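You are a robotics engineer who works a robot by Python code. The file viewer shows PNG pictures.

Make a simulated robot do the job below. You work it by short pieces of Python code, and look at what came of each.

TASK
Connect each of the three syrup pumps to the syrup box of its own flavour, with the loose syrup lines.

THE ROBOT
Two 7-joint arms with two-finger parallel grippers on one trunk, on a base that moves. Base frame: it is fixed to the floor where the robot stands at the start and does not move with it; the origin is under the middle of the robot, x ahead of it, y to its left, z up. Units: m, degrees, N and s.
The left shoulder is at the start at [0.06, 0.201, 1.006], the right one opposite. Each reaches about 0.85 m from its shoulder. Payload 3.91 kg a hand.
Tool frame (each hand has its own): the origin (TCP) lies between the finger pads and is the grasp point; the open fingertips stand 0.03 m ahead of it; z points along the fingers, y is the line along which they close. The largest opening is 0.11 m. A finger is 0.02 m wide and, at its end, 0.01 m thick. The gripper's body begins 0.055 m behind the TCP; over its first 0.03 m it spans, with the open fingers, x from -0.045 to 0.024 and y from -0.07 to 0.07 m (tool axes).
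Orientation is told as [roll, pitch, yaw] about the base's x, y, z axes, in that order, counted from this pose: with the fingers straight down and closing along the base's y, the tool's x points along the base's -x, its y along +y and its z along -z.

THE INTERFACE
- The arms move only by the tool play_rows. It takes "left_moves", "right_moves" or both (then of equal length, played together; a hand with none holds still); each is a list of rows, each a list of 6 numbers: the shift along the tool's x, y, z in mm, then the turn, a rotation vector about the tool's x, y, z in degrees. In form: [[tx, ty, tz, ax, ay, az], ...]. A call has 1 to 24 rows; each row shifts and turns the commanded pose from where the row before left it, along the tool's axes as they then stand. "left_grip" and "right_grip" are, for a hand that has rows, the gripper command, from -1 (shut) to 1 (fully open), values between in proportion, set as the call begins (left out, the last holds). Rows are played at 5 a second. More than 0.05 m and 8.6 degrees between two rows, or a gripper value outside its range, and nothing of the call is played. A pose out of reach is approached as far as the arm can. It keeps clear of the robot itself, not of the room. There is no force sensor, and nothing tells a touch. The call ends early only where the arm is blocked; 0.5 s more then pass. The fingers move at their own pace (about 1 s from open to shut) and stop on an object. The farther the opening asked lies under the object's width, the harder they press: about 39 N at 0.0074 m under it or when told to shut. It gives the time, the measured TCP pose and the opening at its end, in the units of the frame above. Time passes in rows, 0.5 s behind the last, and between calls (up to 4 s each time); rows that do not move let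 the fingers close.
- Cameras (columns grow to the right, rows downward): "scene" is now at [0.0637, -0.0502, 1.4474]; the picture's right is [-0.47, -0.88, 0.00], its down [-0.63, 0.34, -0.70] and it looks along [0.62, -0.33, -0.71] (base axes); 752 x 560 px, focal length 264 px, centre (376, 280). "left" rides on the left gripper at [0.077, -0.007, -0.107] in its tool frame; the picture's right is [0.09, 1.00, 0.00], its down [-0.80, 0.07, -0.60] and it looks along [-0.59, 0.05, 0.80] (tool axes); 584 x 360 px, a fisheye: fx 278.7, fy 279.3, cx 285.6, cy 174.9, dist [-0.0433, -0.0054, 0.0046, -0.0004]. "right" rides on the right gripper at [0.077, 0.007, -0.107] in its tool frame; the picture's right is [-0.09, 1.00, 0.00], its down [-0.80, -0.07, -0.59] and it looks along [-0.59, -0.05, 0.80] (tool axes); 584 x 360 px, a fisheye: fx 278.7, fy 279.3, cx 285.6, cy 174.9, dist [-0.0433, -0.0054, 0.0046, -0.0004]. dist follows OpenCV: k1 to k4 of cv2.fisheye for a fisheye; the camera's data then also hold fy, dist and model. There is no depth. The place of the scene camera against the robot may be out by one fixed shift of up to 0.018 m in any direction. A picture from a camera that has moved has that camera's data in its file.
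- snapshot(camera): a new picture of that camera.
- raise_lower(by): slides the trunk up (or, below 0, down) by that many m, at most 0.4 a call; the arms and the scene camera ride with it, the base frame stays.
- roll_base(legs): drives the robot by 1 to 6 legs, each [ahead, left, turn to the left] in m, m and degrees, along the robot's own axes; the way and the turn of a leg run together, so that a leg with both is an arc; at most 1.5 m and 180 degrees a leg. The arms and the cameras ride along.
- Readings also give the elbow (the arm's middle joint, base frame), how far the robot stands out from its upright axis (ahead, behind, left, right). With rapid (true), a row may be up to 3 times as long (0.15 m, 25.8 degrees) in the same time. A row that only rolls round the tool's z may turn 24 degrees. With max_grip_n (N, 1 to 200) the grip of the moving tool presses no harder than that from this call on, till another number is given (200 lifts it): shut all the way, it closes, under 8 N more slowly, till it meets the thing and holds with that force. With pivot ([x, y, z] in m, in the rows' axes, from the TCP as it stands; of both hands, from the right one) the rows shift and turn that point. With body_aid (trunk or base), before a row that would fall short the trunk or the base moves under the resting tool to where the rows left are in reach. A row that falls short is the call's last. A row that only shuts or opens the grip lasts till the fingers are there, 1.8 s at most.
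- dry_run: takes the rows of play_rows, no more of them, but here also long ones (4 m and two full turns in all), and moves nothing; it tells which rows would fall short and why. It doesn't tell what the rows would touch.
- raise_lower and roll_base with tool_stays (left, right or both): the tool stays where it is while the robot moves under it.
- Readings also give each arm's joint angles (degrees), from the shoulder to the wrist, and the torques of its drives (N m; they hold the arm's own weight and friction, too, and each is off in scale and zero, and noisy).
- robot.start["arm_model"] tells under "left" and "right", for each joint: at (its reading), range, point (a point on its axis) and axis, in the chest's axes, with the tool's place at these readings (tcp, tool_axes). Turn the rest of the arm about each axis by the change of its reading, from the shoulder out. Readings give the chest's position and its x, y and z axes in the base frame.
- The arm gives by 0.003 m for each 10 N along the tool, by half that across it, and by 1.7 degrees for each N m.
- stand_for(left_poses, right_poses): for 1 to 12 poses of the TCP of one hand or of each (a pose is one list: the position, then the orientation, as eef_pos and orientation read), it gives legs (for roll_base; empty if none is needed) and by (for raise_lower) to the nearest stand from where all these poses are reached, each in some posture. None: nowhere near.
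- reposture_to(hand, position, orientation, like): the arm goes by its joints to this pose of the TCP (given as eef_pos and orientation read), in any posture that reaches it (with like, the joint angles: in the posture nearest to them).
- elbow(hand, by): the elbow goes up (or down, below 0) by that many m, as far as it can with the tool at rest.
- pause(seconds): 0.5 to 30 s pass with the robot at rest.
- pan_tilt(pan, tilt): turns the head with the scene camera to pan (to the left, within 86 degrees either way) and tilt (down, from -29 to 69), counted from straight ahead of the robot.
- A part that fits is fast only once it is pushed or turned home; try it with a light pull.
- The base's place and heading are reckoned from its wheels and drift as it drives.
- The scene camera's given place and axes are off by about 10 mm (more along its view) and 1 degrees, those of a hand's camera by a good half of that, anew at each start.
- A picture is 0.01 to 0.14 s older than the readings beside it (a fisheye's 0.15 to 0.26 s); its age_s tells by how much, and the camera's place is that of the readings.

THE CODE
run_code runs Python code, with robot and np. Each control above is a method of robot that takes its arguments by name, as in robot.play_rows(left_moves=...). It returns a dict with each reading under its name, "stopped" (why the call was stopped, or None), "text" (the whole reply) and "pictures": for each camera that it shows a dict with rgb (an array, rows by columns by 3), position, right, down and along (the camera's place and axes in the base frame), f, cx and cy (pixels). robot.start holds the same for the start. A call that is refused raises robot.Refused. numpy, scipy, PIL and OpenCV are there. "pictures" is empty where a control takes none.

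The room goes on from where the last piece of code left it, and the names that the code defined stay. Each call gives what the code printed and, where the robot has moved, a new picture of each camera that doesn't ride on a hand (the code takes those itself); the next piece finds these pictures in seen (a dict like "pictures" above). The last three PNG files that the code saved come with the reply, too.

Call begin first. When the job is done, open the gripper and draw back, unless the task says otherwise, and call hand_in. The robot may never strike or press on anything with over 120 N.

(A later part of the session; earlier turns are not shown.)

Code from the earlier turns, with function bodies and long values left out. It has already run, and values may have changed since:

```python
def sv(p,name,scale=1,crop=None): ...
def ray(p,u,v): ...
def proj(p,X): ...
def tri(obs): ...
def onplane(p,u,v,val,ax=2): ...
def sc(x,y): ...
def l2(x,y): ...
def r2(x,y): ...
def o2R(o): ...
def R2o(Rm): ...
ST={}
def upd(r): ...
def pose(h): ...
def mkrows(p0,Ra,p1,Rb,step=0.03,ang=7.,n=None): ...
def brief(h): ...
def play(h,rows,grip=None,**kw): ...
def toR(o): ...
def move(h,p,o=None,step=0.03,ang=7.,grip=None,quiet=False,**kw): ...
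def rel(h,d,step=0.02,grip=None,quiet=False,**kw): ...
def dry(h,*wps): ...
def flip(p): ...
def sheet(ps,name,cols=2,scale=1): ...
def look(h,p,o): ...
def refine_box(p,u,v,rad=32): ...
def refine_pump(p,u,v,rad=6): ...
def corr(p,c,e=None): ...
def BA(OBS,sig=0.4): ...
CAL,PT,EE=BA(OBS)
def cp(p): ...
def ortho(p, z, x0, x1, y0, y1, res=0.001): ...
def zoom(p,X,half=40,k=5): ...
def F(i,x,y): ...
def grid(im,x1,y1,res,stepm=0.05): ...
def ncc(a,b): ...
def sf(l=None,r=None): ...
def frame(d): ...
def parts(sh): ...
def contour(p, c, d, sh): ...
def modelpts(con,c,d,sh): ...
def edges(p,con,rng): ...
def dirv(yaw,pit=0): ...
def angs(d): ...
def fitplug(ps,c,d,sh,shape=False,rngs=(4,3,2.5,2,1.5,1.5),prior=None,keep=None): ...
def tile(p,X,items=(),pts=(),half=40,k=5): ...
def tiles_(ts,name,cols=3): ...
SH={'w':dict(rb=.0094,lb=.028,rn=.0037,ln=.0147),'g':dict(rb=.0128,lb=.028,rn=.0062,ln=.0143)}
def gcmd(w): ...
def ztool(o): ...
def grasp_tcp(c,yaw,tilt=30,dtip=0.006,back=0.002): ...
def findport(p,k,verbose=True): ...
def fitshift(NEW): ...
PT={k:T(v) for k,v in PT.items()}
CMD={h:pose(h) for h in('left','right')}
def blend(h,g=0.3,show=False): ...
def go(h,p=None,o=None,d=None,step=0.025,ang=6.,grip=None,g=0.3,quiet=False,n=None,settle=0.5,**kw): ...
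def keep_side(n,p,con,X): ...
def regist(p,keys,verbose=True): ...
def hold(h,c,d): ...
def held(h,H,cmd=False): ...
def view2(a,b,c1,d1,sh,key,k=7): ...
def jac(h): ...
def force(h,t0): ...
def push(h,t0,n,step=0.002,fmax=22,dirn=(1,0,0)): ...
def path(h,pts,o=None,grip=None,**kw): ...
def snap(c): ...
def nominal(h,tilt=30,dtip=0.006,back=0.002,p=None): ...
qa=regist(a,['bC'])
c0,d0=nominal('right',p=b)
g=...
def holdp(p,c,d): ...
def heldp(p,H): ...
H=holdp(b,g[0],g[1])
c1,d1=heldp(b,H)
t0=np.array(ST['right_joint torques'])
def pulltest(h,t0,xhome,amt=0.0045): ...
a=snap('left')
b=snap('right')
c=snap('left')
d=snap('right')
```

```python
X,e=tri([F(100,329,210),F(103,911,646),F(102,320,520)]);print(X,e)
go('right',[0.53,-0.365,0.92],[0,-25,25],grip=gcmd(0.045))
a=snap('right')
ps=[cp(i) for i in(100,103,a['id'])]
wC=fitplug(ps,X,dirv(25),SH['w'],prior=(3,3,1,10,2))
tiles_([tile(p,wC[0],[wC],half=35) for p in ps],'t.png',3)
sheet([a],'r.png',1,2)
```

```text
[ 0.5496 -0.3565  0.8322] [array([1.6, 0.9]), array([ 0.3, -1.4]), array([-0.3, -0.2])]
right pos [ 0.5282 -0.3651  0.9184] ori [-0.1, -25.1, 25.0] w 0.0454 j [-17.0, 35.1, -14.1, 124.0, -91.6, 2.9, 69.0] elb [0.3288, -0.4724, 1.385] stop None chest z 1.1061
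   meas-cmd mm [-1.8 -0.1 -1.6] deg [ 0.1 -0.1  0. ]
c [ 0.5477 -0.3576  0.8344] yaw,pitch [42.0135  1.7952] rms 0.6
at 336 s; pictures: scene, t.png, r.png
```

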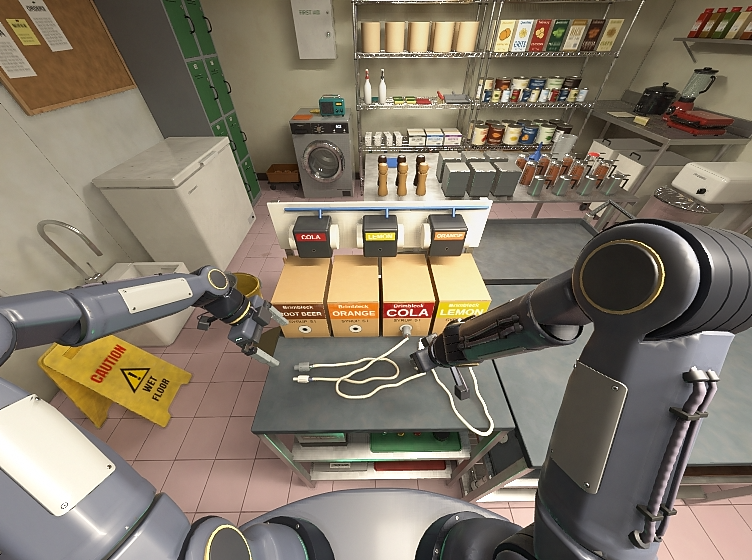

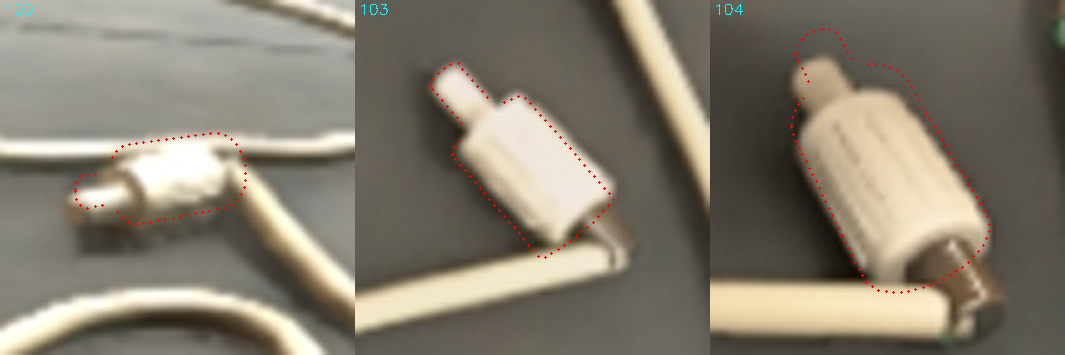

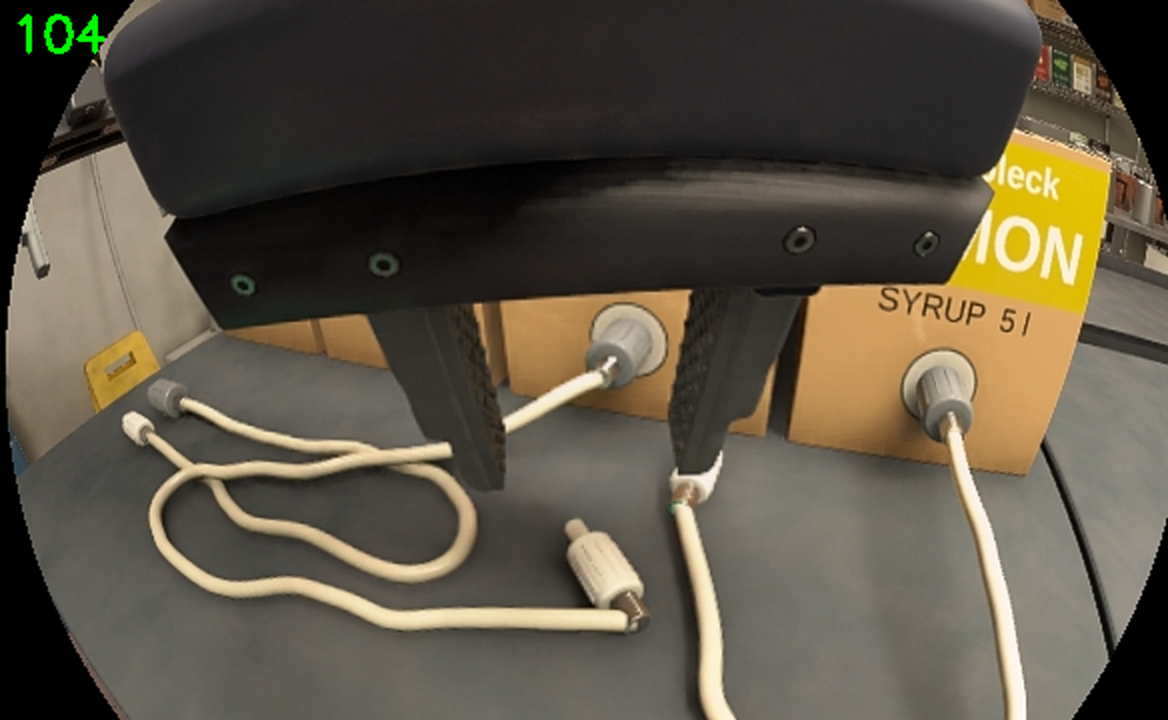

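```python
ZT=0.8207
def plug2(i,tipxy,ferxy,kind,k=2):
    z=ZT+(0.0095 if kind=='w' else 0.0126);p=cp(i)
    A=onplane(p,583-(tipxy[0]/k-.25*(k==2))%584,359-(tipxy[1]/k-.25*(k==2))%360,z);B=onplane(p,583-(ferxy[0]/k-.25*(k==2))%584,359-(ferxy[1]/k-.25*(k==2))%360,z)
    d=(A-B)/np.linalg.norm(A-B);c=(A+B)/2-d*0.0018
    print('len',np.linalg.norm(A-B).round(4),'c',c,'yaw',angs(d)[0].round(1));return c,d
c,d=plug2(104,(574,527),(638,618),'w')
pg,og=grasp_tcp(c,angs(d)[0],dtip=0.0038,back=0.002)
go('right',pg+[0,0,0.03],og,grip=gcmd(0.029))
a=snap('right')
tiles_([tile(cp(i),c,[(c,d,SH['w'])],half=40) for i in(100,103,104,a['id'])],'t.png',2)
sheet([a],'r.png',1,2)
```

```text
len 0.0507 c [ 0.5483 -0.3585  0.8302] yaw 47.0
right pos [ 0.5378 -0.3702  0.882 ] ori [-0.1, -30.3, 47.2] w 0.0293 j [-17.7, 44.5, -28.0, 120.2, -83.1, -22.1, 36.6] elb [0.3701, -0.4457, 1.3584] stop None chest z 1.1056
   meas-cmd mm [-0.2 -0.6 -0.9] deg [-0.01 -0.3  -0.19]
at 338 s; pictures: scene, t.png, r.png
```

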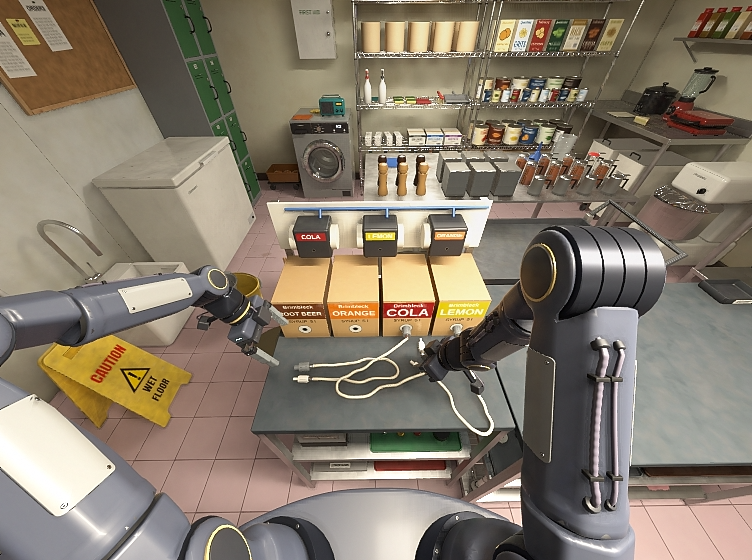

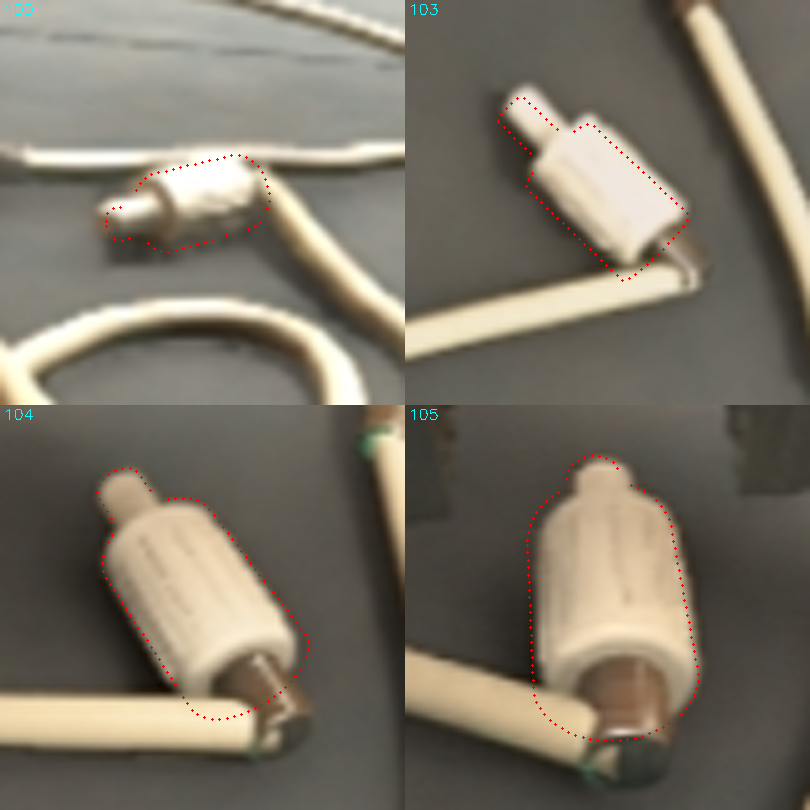

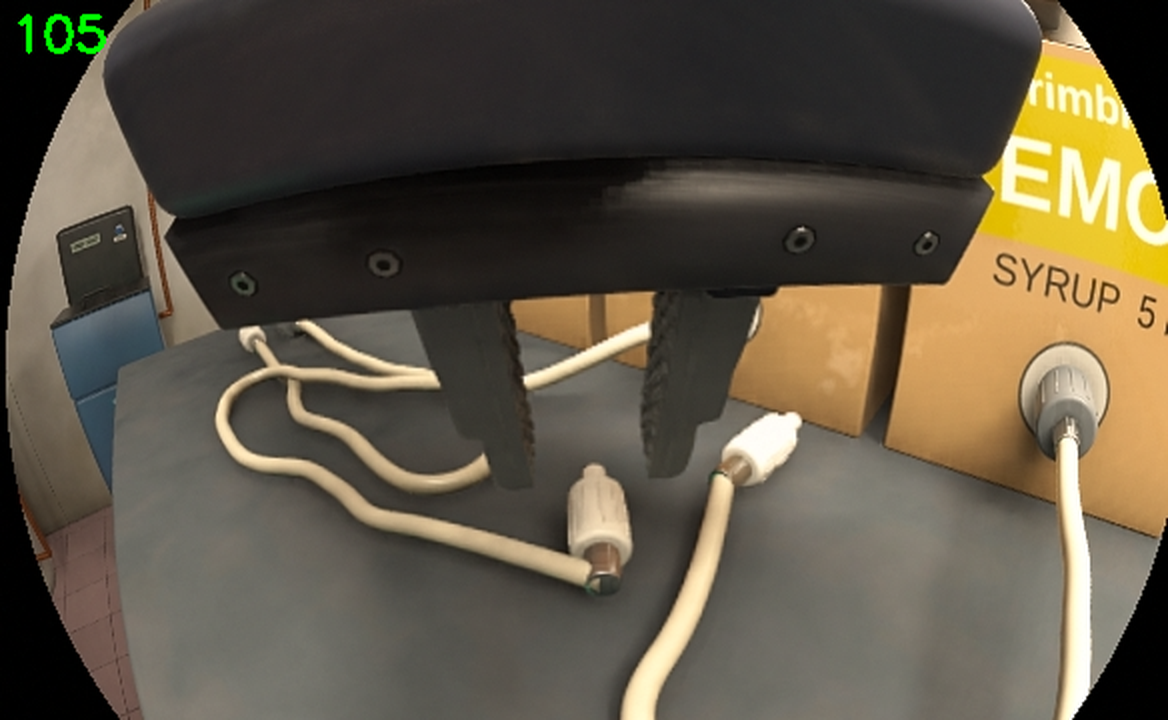

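```python
SH['w']=dict(rb=.0087,lb=.027,rn=.0035,ln=.0147)
go('right',pg+[0,0,0.008],og,step=0.006,quiet=True)
t0=np.array(ST['right_joint torques'])
go('right',pg,og,step=0.002);print(force('right',t0))
a=snap('right')
c0,d0=nominal('right',dtip=0.0038,p=a)
tiles_([tile(cp(a),c0,[(c0,d0,SH['w'])],half=50,k=6),tile(cp(a),c0,half=50,k=6)],'t.png',2)
```

```text
right pos [ 0.5387 -0.3712  0.8568] ori [0.6, -30.5, 46.7] w 0.0293 j [-15.7, 49.3, -27.6, 118.9, -75.5, -24.6, 28.8] elb [0.3905, -0.4388, 1.3376] stop None chest z 1.106
   meas-cmd mm [ 0.7 -1.6  3.9] deg [-0.46 -0.5   0.23]
[ -0.0509   0.1238 -11.6284]
at 342 s; pictures: scene, t.png
```

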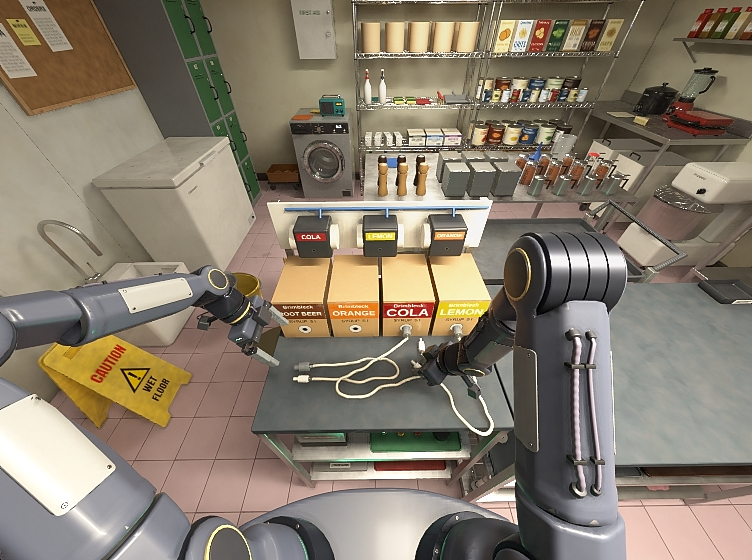

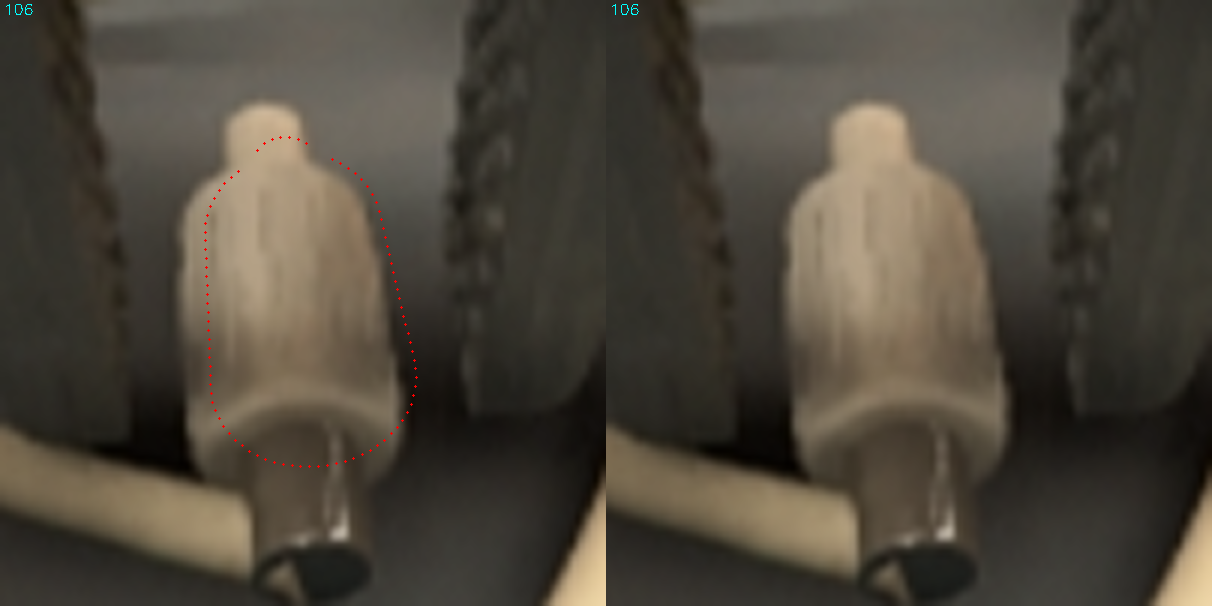

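```python
go('right',pg+[0,0,0.010],og,step=0.004,g=None,quiet=True)
go('right',pg+[0,0,0.010]+d*0.008,og,step=0.004,grip=gcmd(0.025),quiet=True)
t0=np.array(ST['right_joint torques'])
go('right',pg+d*0.008+[0,0,0.001],og,step=0.002);print(force('right',t0))
a=snap('right')
c0,d0=nominal('right',dtip=0.0038,p=a)
tiles_([tile(cp(a),c0,[(c0,d0,SH['w'])],half=50,k=6),tile(cp(a),c0,half=50,k=6)],'t.png',2)
```

```text
right pos [ 0.5422 -0.363   0.8536] ori [0.1, -29.9, 46.9] w 0.0253 j [-17.6, 50.4, -28.0, 118.0, -74.8, -23.7, 30.1] elb [0.3942, -0.4329, 1.3358] stop None chest z 1.1058
   meas-cmd mm [-1.2  0.7 -0.3] deg [-0.06  0.1   0.06]
[-0.1351 -0.0748  0.0744]
at 347 s; pictures: scene, t.png
```

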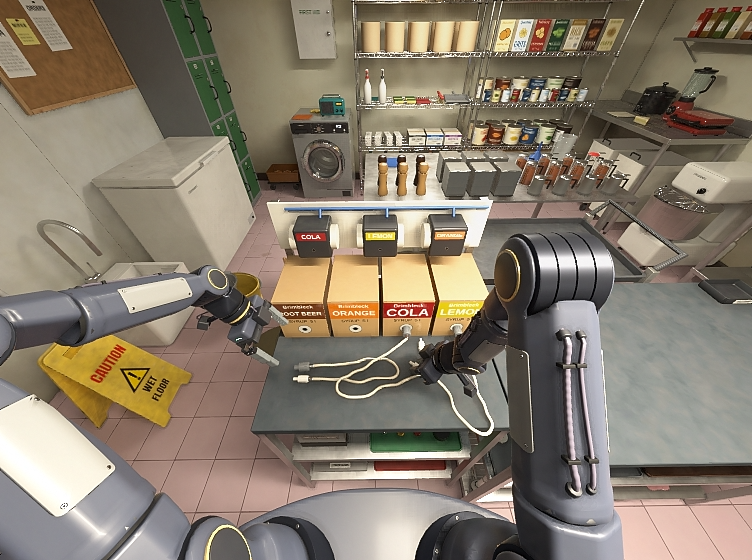

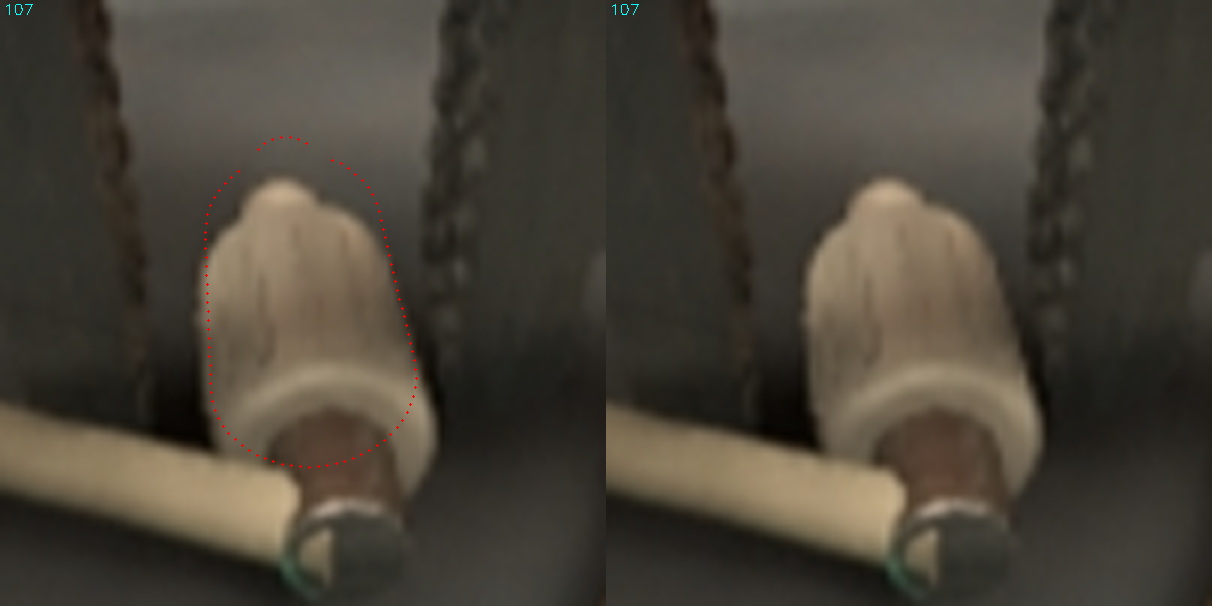

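```python
play('right',[[0]*6]*3,grip=-1,max_grip_n=200);brief('right')
go('right',d=[0,0,0.004],g=None,quiet=True)
pg2,og2=grasp_tcp([0.545,-0.352,0.8302],0,dtip=0.0038,back=0.002-0.008)
go('right',pg2+[0,0,0.005],og2,step=0.004,ang=4)
go('right',pg2+[0,0,0.001],og2,step=0.002,quiet=True)
a=snap('right')
play('right',[[0]*6]*3,grip=gcmd(0.022));brief('right')
go('right',d=[-0.009,0,-0.0008],step=0.002)
b=snap('right')
c0,d0=nominal('right',dtip=0.0038,p=b)
tiles_([tile(cp(a),nominal('right',dtip=0.0038,p=a)[0],half=50,k=6),tile(cp(b),c0,[(c0,d0,SH['w'])],half=50,k=6)],'t.png',2)
```

```text
right pos [ 0.5419 -0.3633  0.854 ] ori [0.0, -29.8, 47.0] w 0.016 j [-17.6, 50.4, -28.1, 118.2, -74.2, -23.9, 29.3] elb [0.3932, -0.431, 1.3373] stop None chest z 1.1058
right pos [ 0.5365 -0.3513  0.858 ] ori [-0.3, -29.9, 0.4] w 0.0162 j [-44.8, 60.6, -40.1, 123.8, -12.9, -18.4, 36.0] elb [0.353, -0.292, 1.3327] stop None chest z 1.1058
   meas-cmd mm [-1.4  0.7  0.1] deg [ 0.1   0.1  -0.35]
right pos [ 0.5374 -0.3509  0.8532] ori [-0.4, -29.9, 0.0] w 0.0222 j [-44.7, 61.6, -40.1, 123.5, -12.2, -18.7, 36.2] elb [0.3553, -0.2891, 1.3295] stop None chest z 1.1058
right pos [ 0.5285 -0.3516  0.8532] ori [-0.4, -30.0, 0.0] w 0.0222 j [-45.5, 61.7, -40.3, 125.1, -11.5, -20.0, 36.1] elb [0.3496, -0.2854, 1.326] stop None chest z 1.1058
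   meas-cmd mm [-0.3  0.1 -0.1] deg [ 0.3  -0.   -0.03]
at 358 s; pictures: scene, t.png
```

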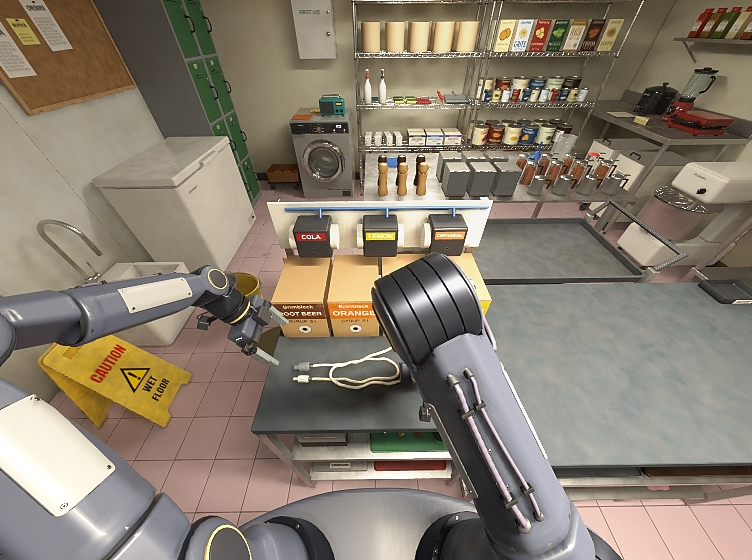

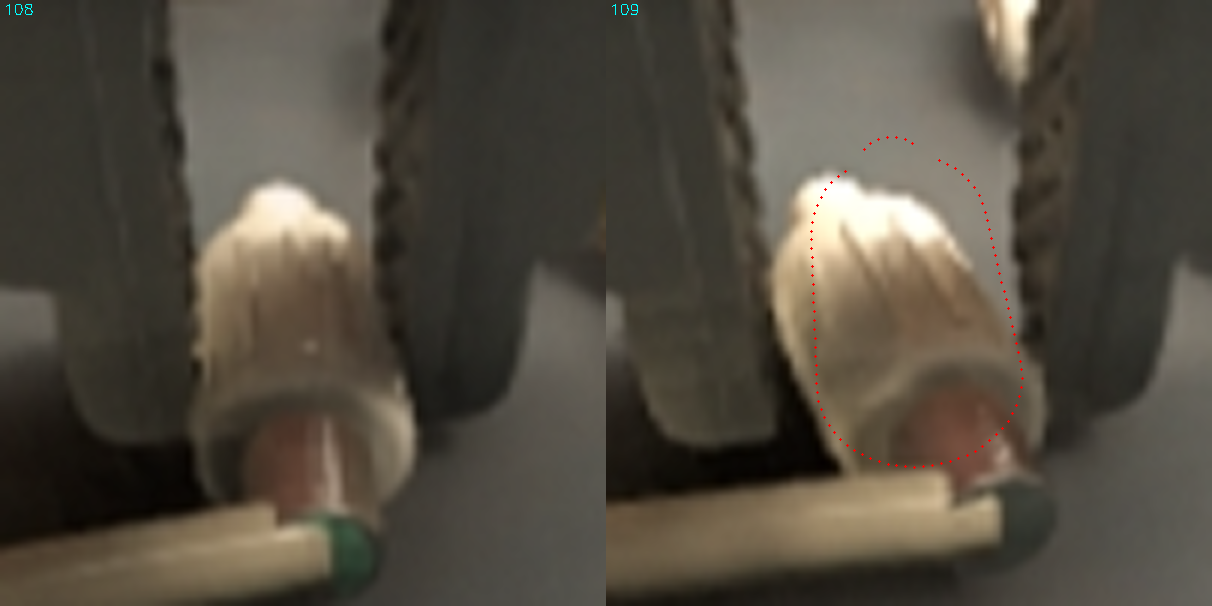

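```python
play('right',[[0]*6]*3,grip=-1)
go('right',d=[0,0,0.003],g=None,quiet=True)
go('right',d=[0.004,-0.017,0],step=0.004,quiet=True)
go('right',d=[0,0,-0.003],g=None,quiet=True)
play('right',[[0]*6]*3,grip=gcmd(0.031));upd(robot.pause(seconds=1))
a=snap('right')
go('right',d=[-0.009,0,0],step=0.002)
b=snap('right')
c0,d0=nominal('right',dtip=0.0038,p=b)
tiles_([tile(cp(a),nominal('right',dtip=0.0038,p=a)[0],half=50,k=6),tile(cp(b),c0,[(c0,d0,SH['w'])],half=50,k=6)],'t.png',2)
sheet([b],'r.png',1,2)
```

```text
right pos [ 0.5238 -0.3676  0.8531] ori [-0.3, -30.0, -0.1] w 0.0306 j [-43.0, 60.7, -40.7, 126.8, -12.9, -22.4, 34.6] elb [0.3581, -0.3004, 1.3297] stop None chest z 1.1058
   meas-cmd mm [ 0.2  0.9 -0.5] deg [0.14 0.06 0.05]
at 367 s; pictures: scene, t.png, r.png
```

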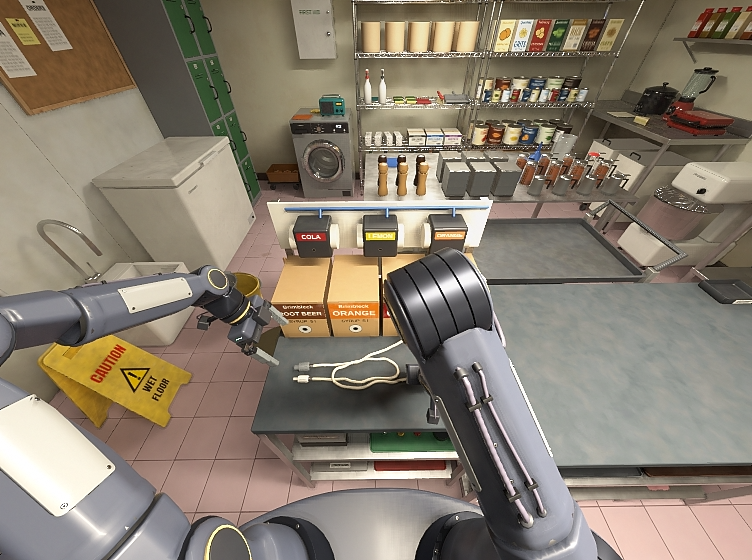

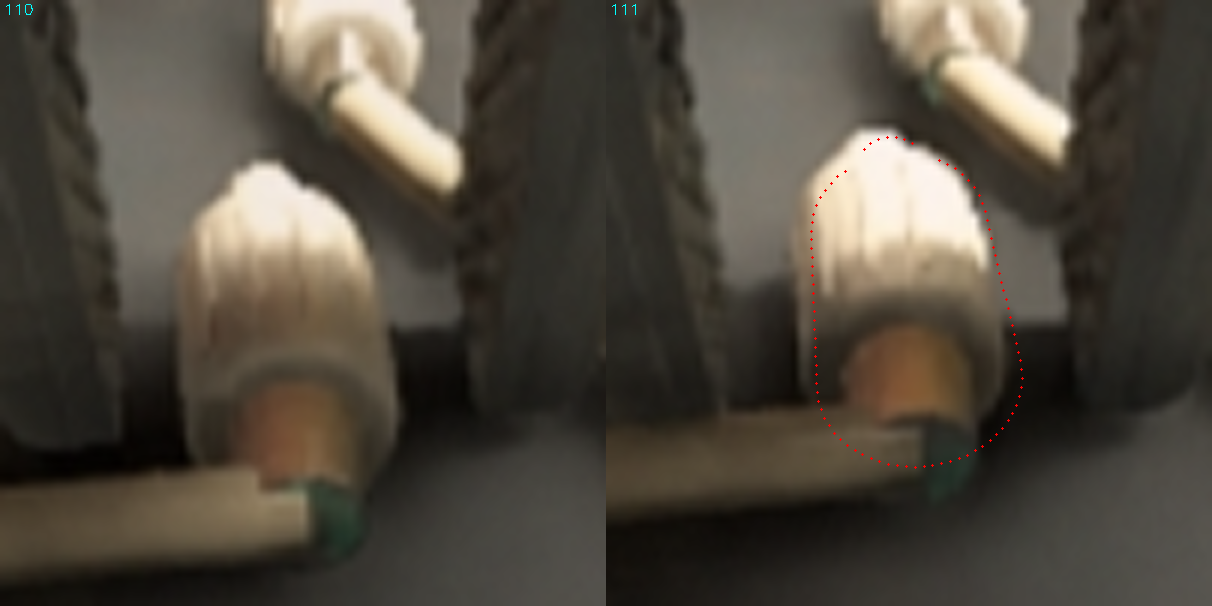

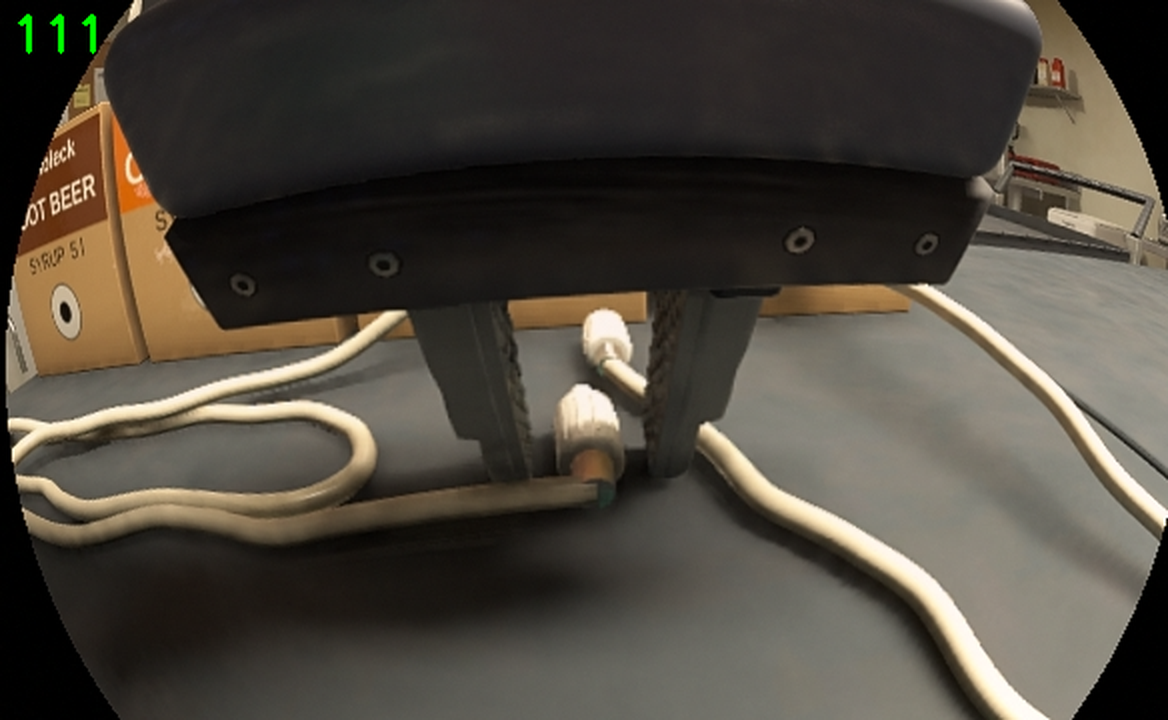

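```python
play('right',[[0]*6]*3,grip=-1);brief('right')
a=snap('right')
go('right',d=[0,0,0.04],step=0.006)
dry('right',([0.52,-0.37,1.10],[0,-30,0]),([0.54,-0.40,1.27],[0,-30,0]))
go('right',[0.52,-0.37,1.10],[0,-30,0],step=0.01)
b=snap('right');c=snap('left')
sheet([a,b,c],'r.png',2,1)
```

```text
right pos [ 0.5238 -0.3676  0.8532] ori [-0.3, -30.0, 0.0] w 0.0163 j [-43.0, 60.7, -40.7, 126.8, -12.9, -22.4, 34.6] elb [0.3588, -0.2993, 1.3288] stop None chest z 1.1058
right pos [ 0.5227 -0.3689  0.893 ] ori [-0.2, -30.0, 0.0] w 0.0163 j [-46.2, 52.2, -42.7, 128.3, -14.5, -15.4, 33.1] elb [0.3296, -0.3226, 1.3687] stop None chest z 1.1058
   meas-cmd mm [-1.  -0.7 -0.4] deg [-0.05  0.04 -0.05]
every row is in reach
right pos [ 0.5199 -0.3695  1.0986] ori [-0.3, -29.9, 0.1] w 0.0161 j [-76.0, 15.8, -60.2, 119.7, -26.4, 31.2, 34.6] elb [0.1655, -0.458, 1.4462] stop None chest z 1.1055
   meas-cmd mm [-0.1  0.5 -1.4] deg [ 0.25  0.1  -0.09]
at 377 s; pictures: scene, r.png
```

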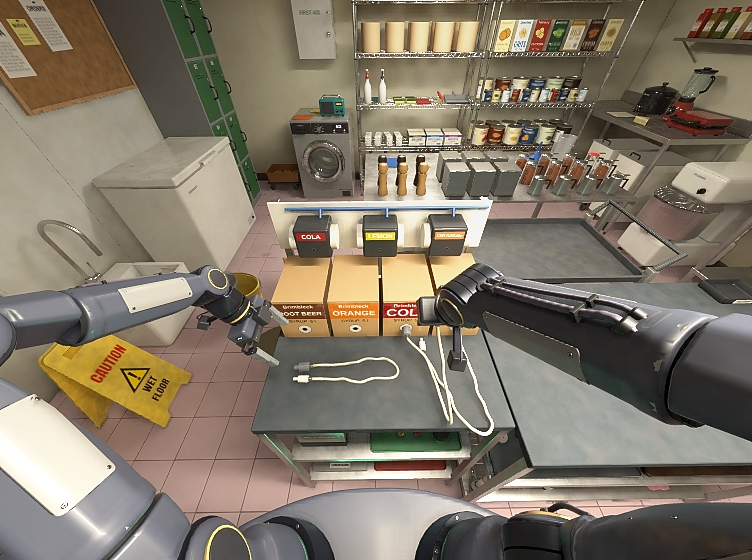

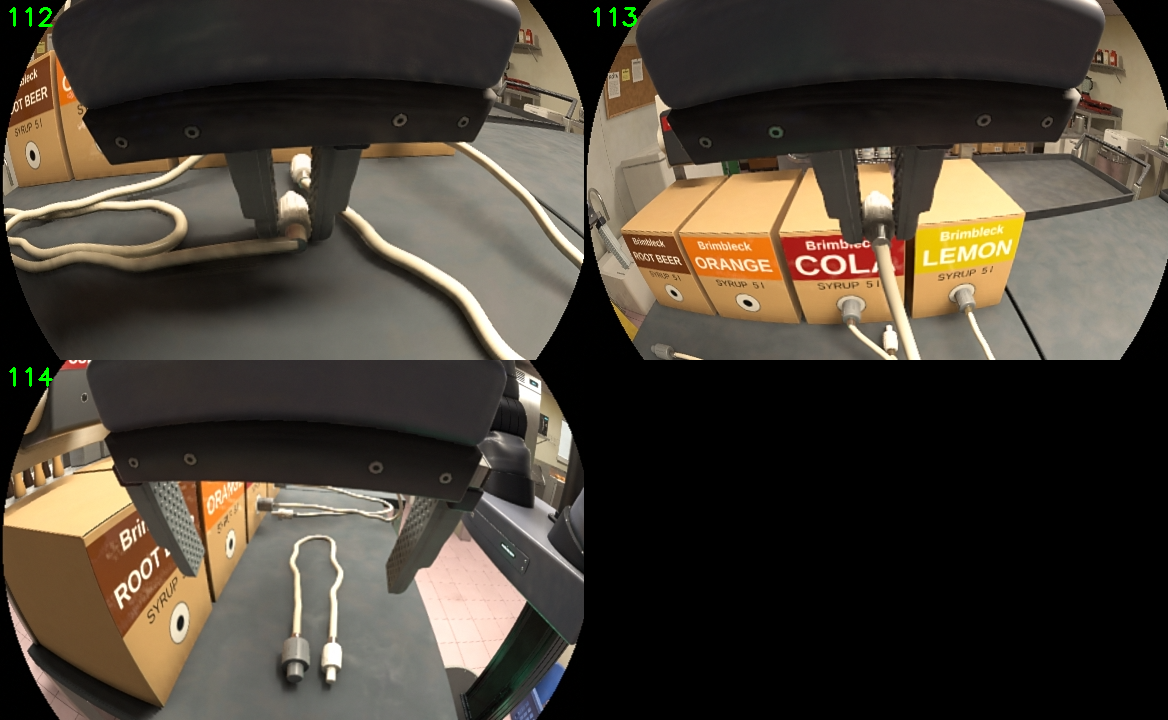

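```python
dry('left',([0.52,0.02,1.0],[0,-15,0]),([0.555,-0.03,0.96],[0,-20,90]),([0.56,-0.025,0.855],[0,-30,90]))
go('left',[0.52,0.02,1.0],[0,-15,0]);a=snap('left')
go('left',[0.555,-0.03,0.95],[0,-15,88],grip=gcmd(0.06));b=snap('left')
sheet([a,b],'r.png',1,2)
```

```text
every row is in reach
left pos [0.5187 0.0197 0.9985] ori [0.1, -14.9, -0.1] w 0.1098 j [-7.6, 17.8, -11.3, 117.3, -29.7, 32.1, 17.9] elb [0.2462, 0.071, 1.4149] stop None chest z 1.1055
   meas-cmd mm [-1.3 -0.3 -1.5] deg [-0.07  0.1   0.1 ]
left pos [ 0.5557 -0.0305  0.9492] ori [0.0, -15.1, 87.9] w 0.0594 j [-33.8, 44.3, -34.0, 100.9, -16.9, 45.4, 107.4] elb [0.3394, -0.068, 1.3785] stop None chest z 1.1049
   meas-cmd mm [ 0.7 -0.5 -0.8] deg [ 0.03 -0.1   0.1 ]
at 388 s; pictures: scene, r.png
```

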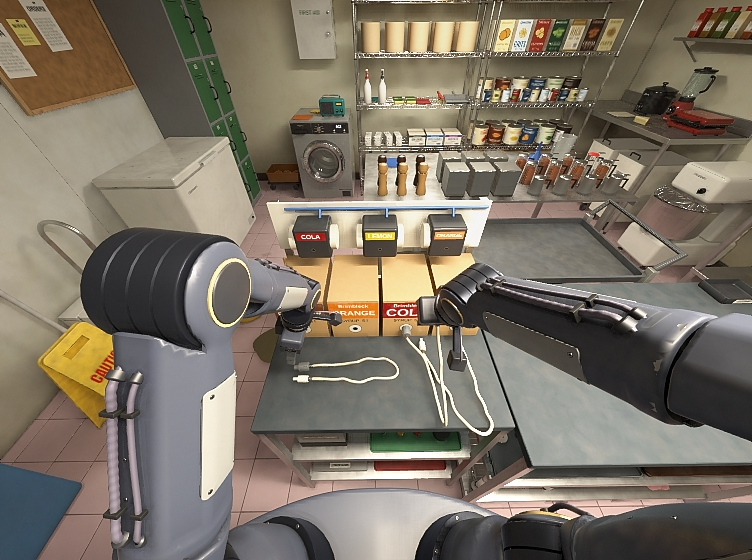

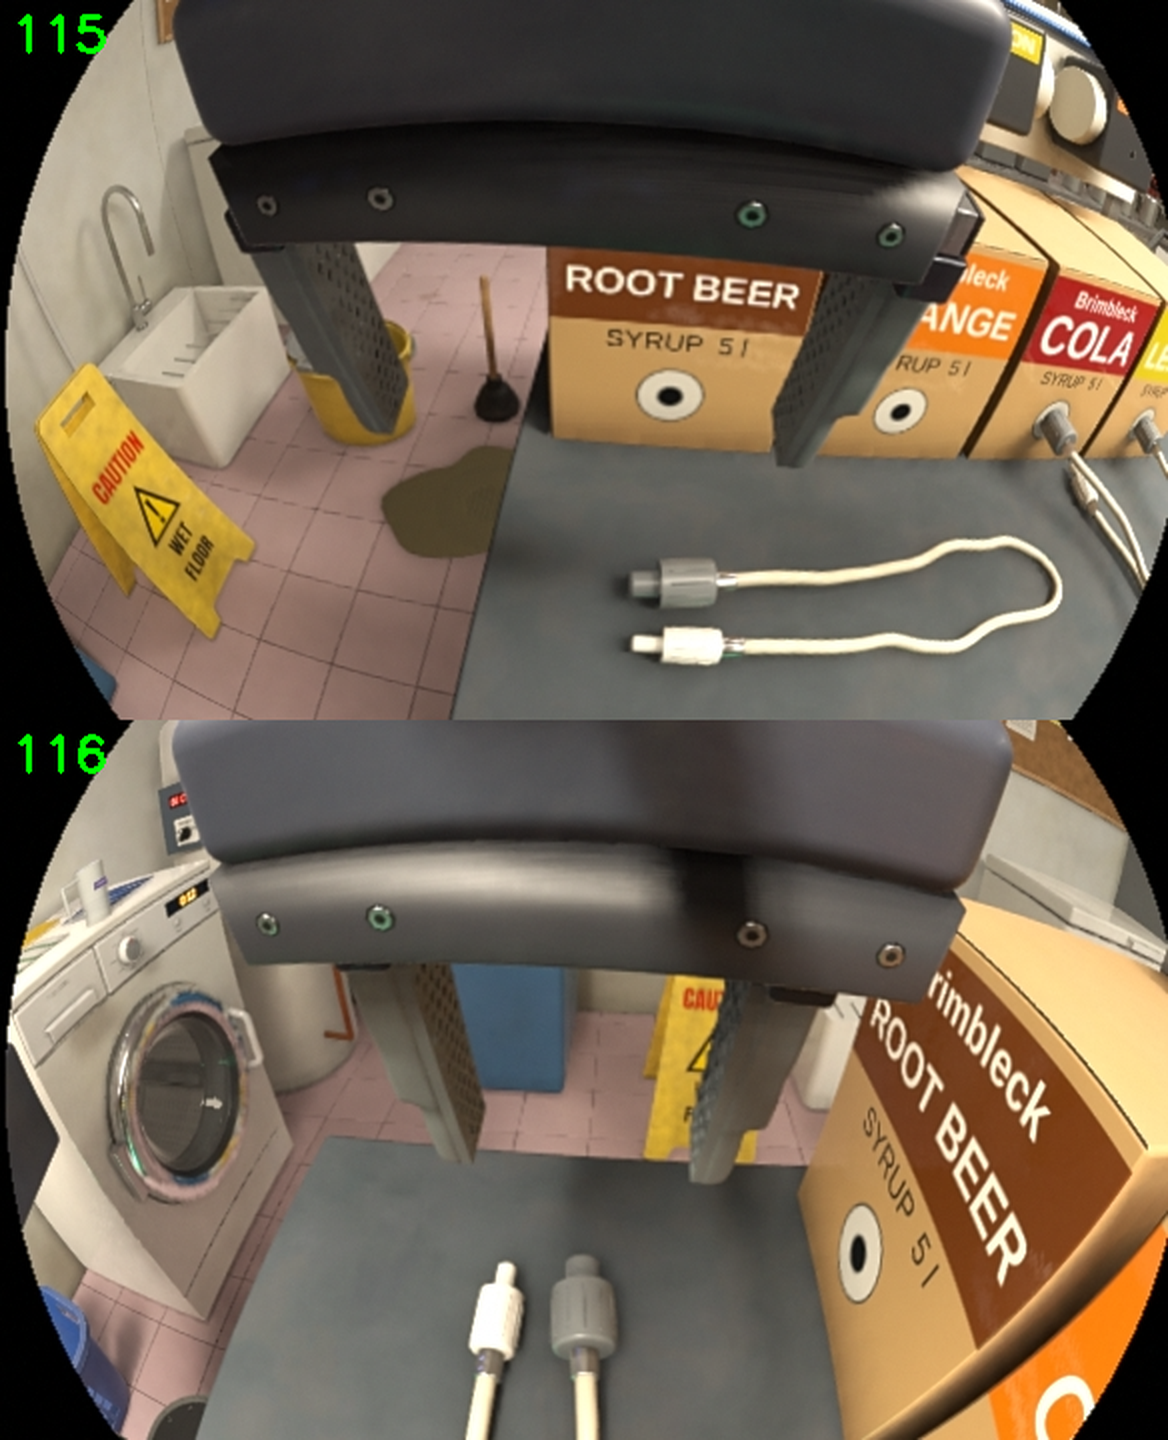

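```python
cg,dg=plug2(115,(630,585),(737,580),'g');cw,dw=plug2(115,(631,644),(746,646),'w')
cg2,dg2=plug2(116,(582,1267-720),(583,1372-720),'g');cw2,dw2=plug2(116,(506,1269-720),(486,1377-720),'w')
c=np.array([cg2[0],0.5*(cg[1]+cg2[1]),cg[2]])
yaw=0.5*(angs(dg)[0]+angs(dg2)[0])
pg,og=grasp_tcp(c,yaw,dtip=0.006,back=0.003)
go('left',pg+[0.002,0,0.03],og,grip=gcmd(0.033))
a=snap('left')
tiles_([tile(cp(i),c,[(c,dirv(yaw),SH['g'])],half=40) for i in(115,116,a['id'])],'t.png',3)
sheet([a],'r.png',1,2)
```

```text
len 0.056 c [ 0.5568 -0.0309  0.8333] yaw 95.6
len 0.0568 c [ 0.5218 -0.0337  0.8302] yaw 90.2
len 0.0495 c [ 0.5559 -0.0319  0.8333] yaw 93.9
len 0.0522 c [ 0.521  -0.0353  0.8302] yaw 89.2
left pos [ 0.5598 -0.0456  0.8845] ori [-0.3, -29.9, 94.7] w 0.0325 j [-39.3, 63.7, -38.0, 94.8, -18.8, 46.6, 124.9] elb [0.3779, -0.1558, 1.3125] stop None chest z 1.1054
   meas-cmd mm [0.6 0.7 0.4] deg [0.33 0.1  0.05]
at 390 s; pictures: scene, t.png, r.png
```

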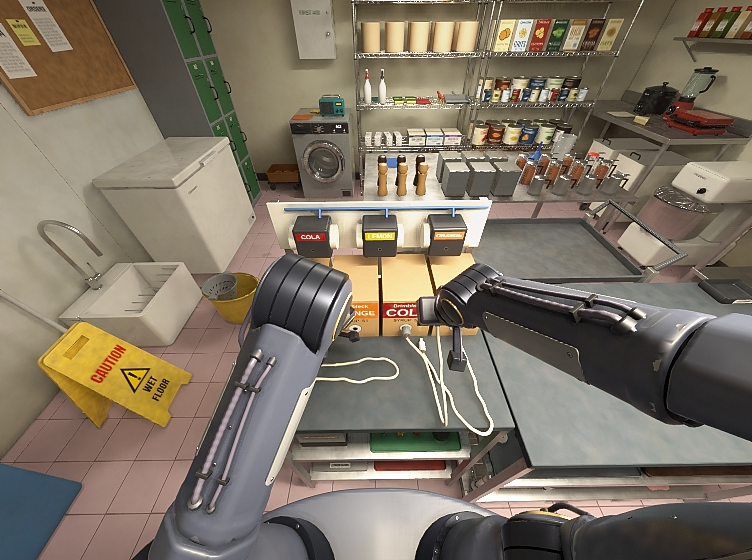

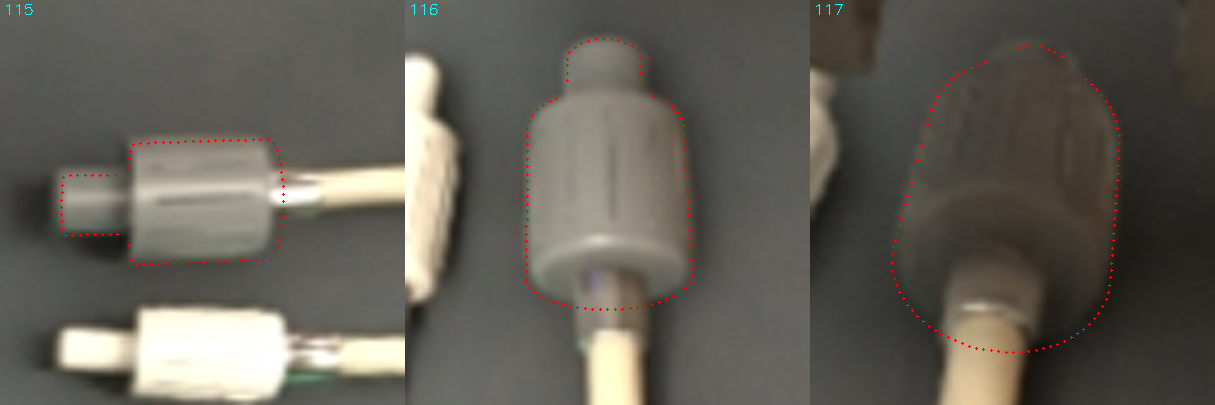

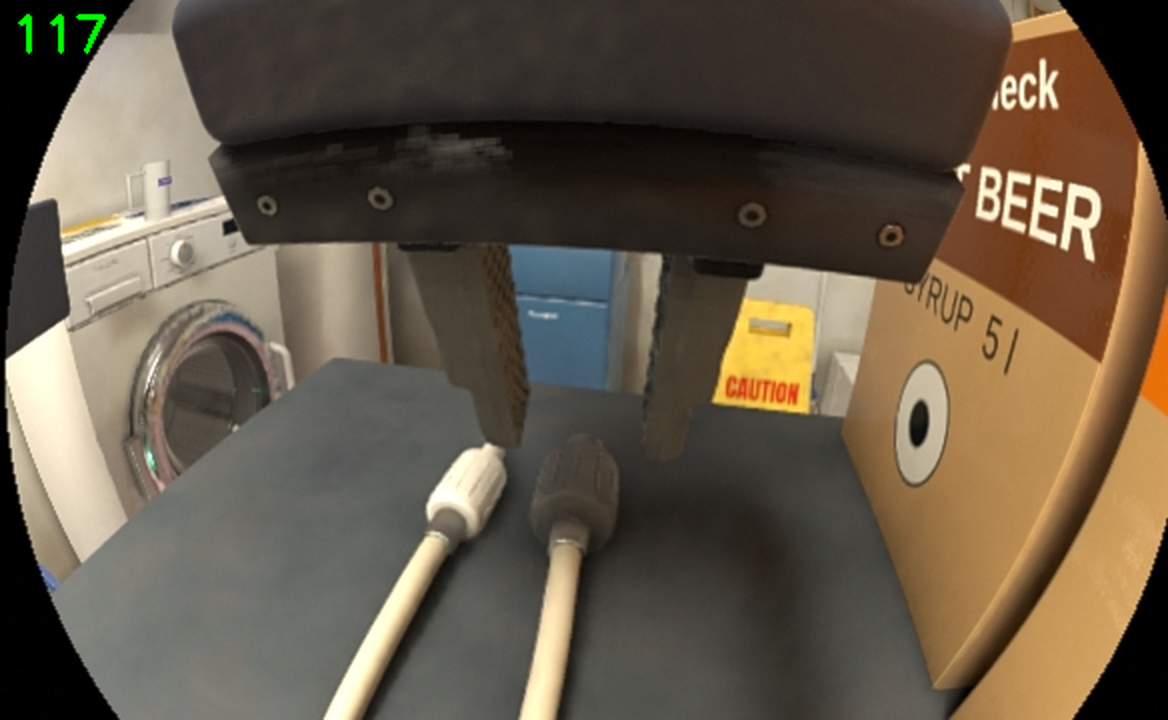

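```python
t0=np.array(ST['left_joint torques'])
go('left',pg+[0.001,0,0.0],og,step=0.003);f=force('left',t0);print(f)
a=snap('left')
if abs(f[2])<5:
    play('left',[[0]*6]*3,grip=-1);brief('left')
    b=snap('left');ZG=b['tcp'][2]
    go('left',d=[0,0,0.04],step=0.006)
    c=snap('left')
    tiles_([tile(cp(p),nominal('left',back=0.003,p=p)[0],[(*nominal('left',back=0.003,p=p),SH['g'])],half=40) for p in(a,b,c)],'t.png',3)
    sheet([c],'r.png',1,2)
else: sheet([a],'r.png',1,2)
```

```text
left pos [ 0.5581 -0.0458  0.8528] ori [-0.2, -29.9, 94.7] w 0.0325 j [-37.8, 68.0, -37.4, 94.1, -18.1, 43.2, 126.2] elb [0.3912, -0.1644, 1.292] stop None chest z 1.1054
   meas-cmd mm [-0.1  0.5 -1.3] deg [0.23 0.1  0.05]
[-0.0297 -0.0294 -0.32  ]
left pos [ 0.5581 -0.0462  0.8531] ori [-0.2, -29.9, 94.7] w 0.0231 j [-37.8, 68.0, -37.4, 94.0, -18.1, 43.3, 126.2] elb [0.3912, -0.1644, 1.292] stop None chest z 1.1054
left pos [ 0.5584 -0.0462  0.8933] ori [-0.2, -30.0, 94.7] w 0.0231 j [-40.2, 62.5, -38.6, 95.2, -18.3, 47.5, 124.2] elb [0.3728, -0.1593, 1.3206] stop None chest z 1.1054
   meas-cmd mm [ 0.3 -0.  -0.4] deg [ 0.16 -0.03  0.03]
at 397 s; pictures: scene, t.png, r.png
```

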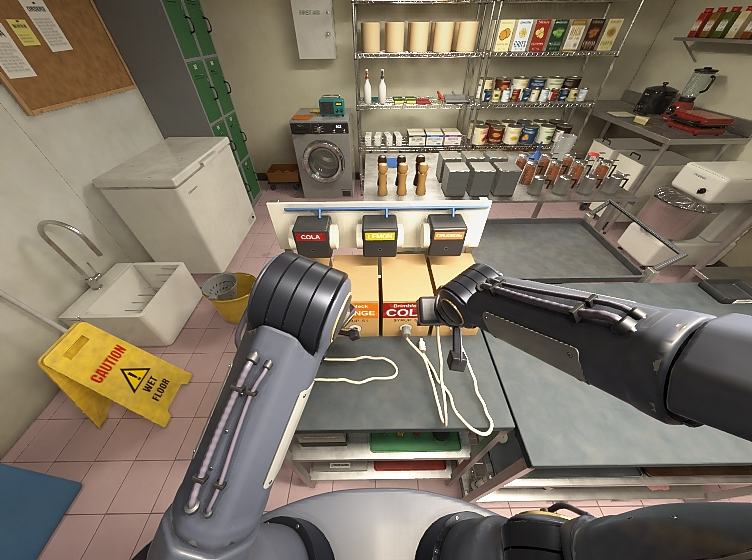

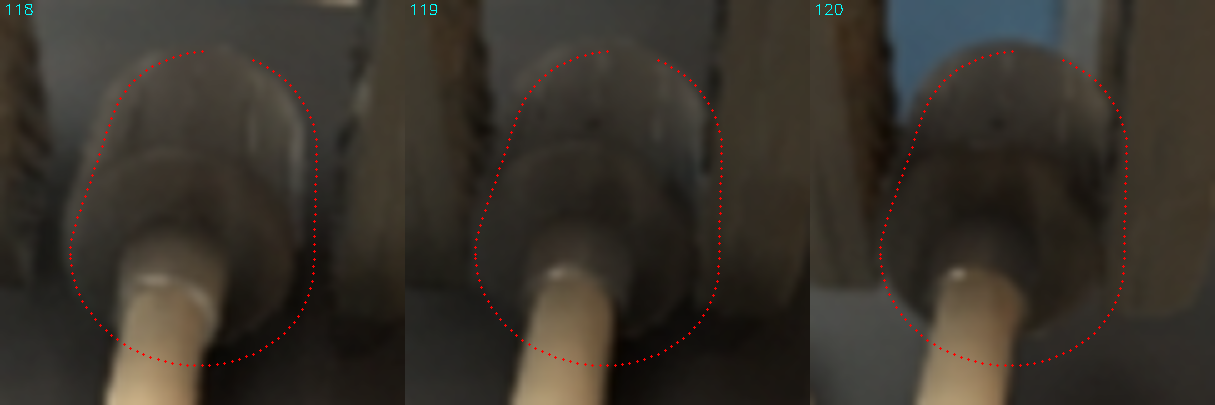

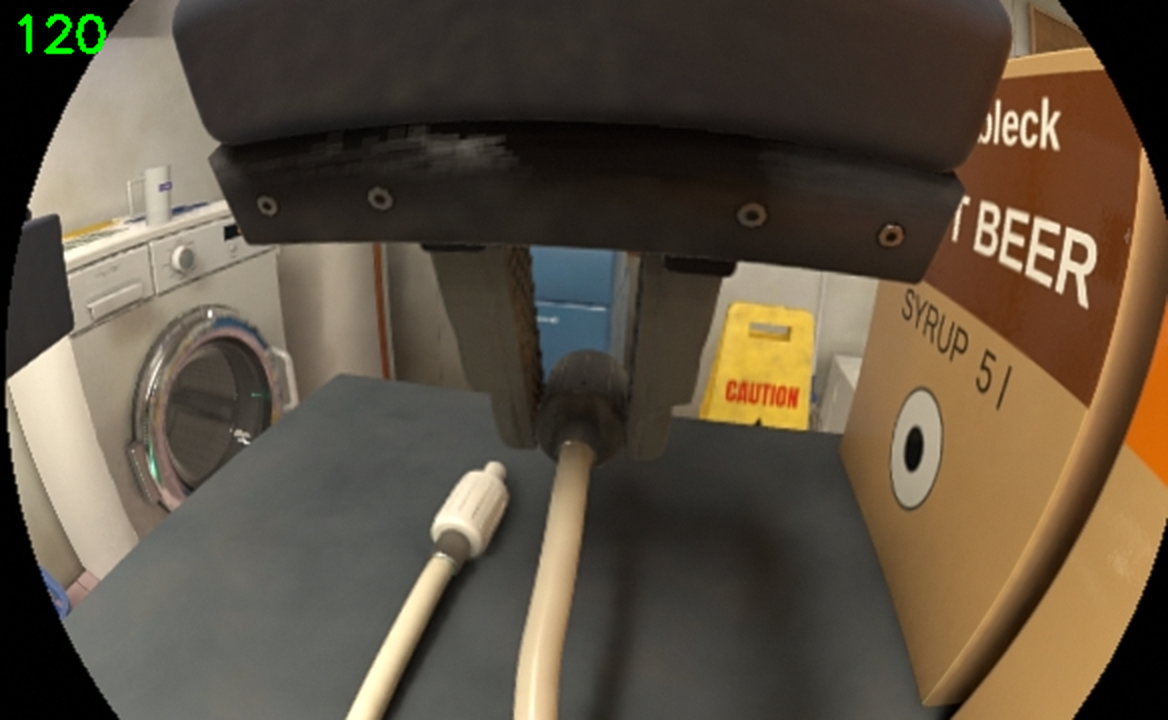

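```python
go('left',[0.575,-0.07,0.93],[0,-30,40],step=0.008,ang=3)
upd(robot.pause(seconds=1));s1=snap('scene');a=snap('left')
go('left',[0.585,-0.12,0.92],[0,-30,0],step=0.008,ang=3)
upd(robot.pause(seconds=1));s2=snap('scene');b=snap('left');c=snap('right')
sheet([a,b,c],'r.png',2,1)
```

```text
left pos [ 0.5744 -0.0701  0.9306] ori [0.2, -29.9, 40.2] w 0.0234 j [-46.2, 51.2, -39.0, 111.0, -45.3, 21.3, 99.8] elb [0.3255, -0.1349, 1.3706] stop None chest z 1.1059
   meas-cmd mm [-0.6 -0.1  0.6] deg [-0.3   0.1  -0.17]
left pos [ 0.5857 -0.1193  0.9196] ori [0.2, -29.6, -0.1] w 0.0234 j [-44.5, 50.6, -38.9, 114.4, -63.2, -1.0, 81.2] elb [0.3301, -0.1277, 1.3686] stop None chest z 1.1059
   meas-cmd mm [ 0.7  0.7 -0.4] deg [-0.15  0.4   0.09]
at 408 s; pictures: scene, r.png
```

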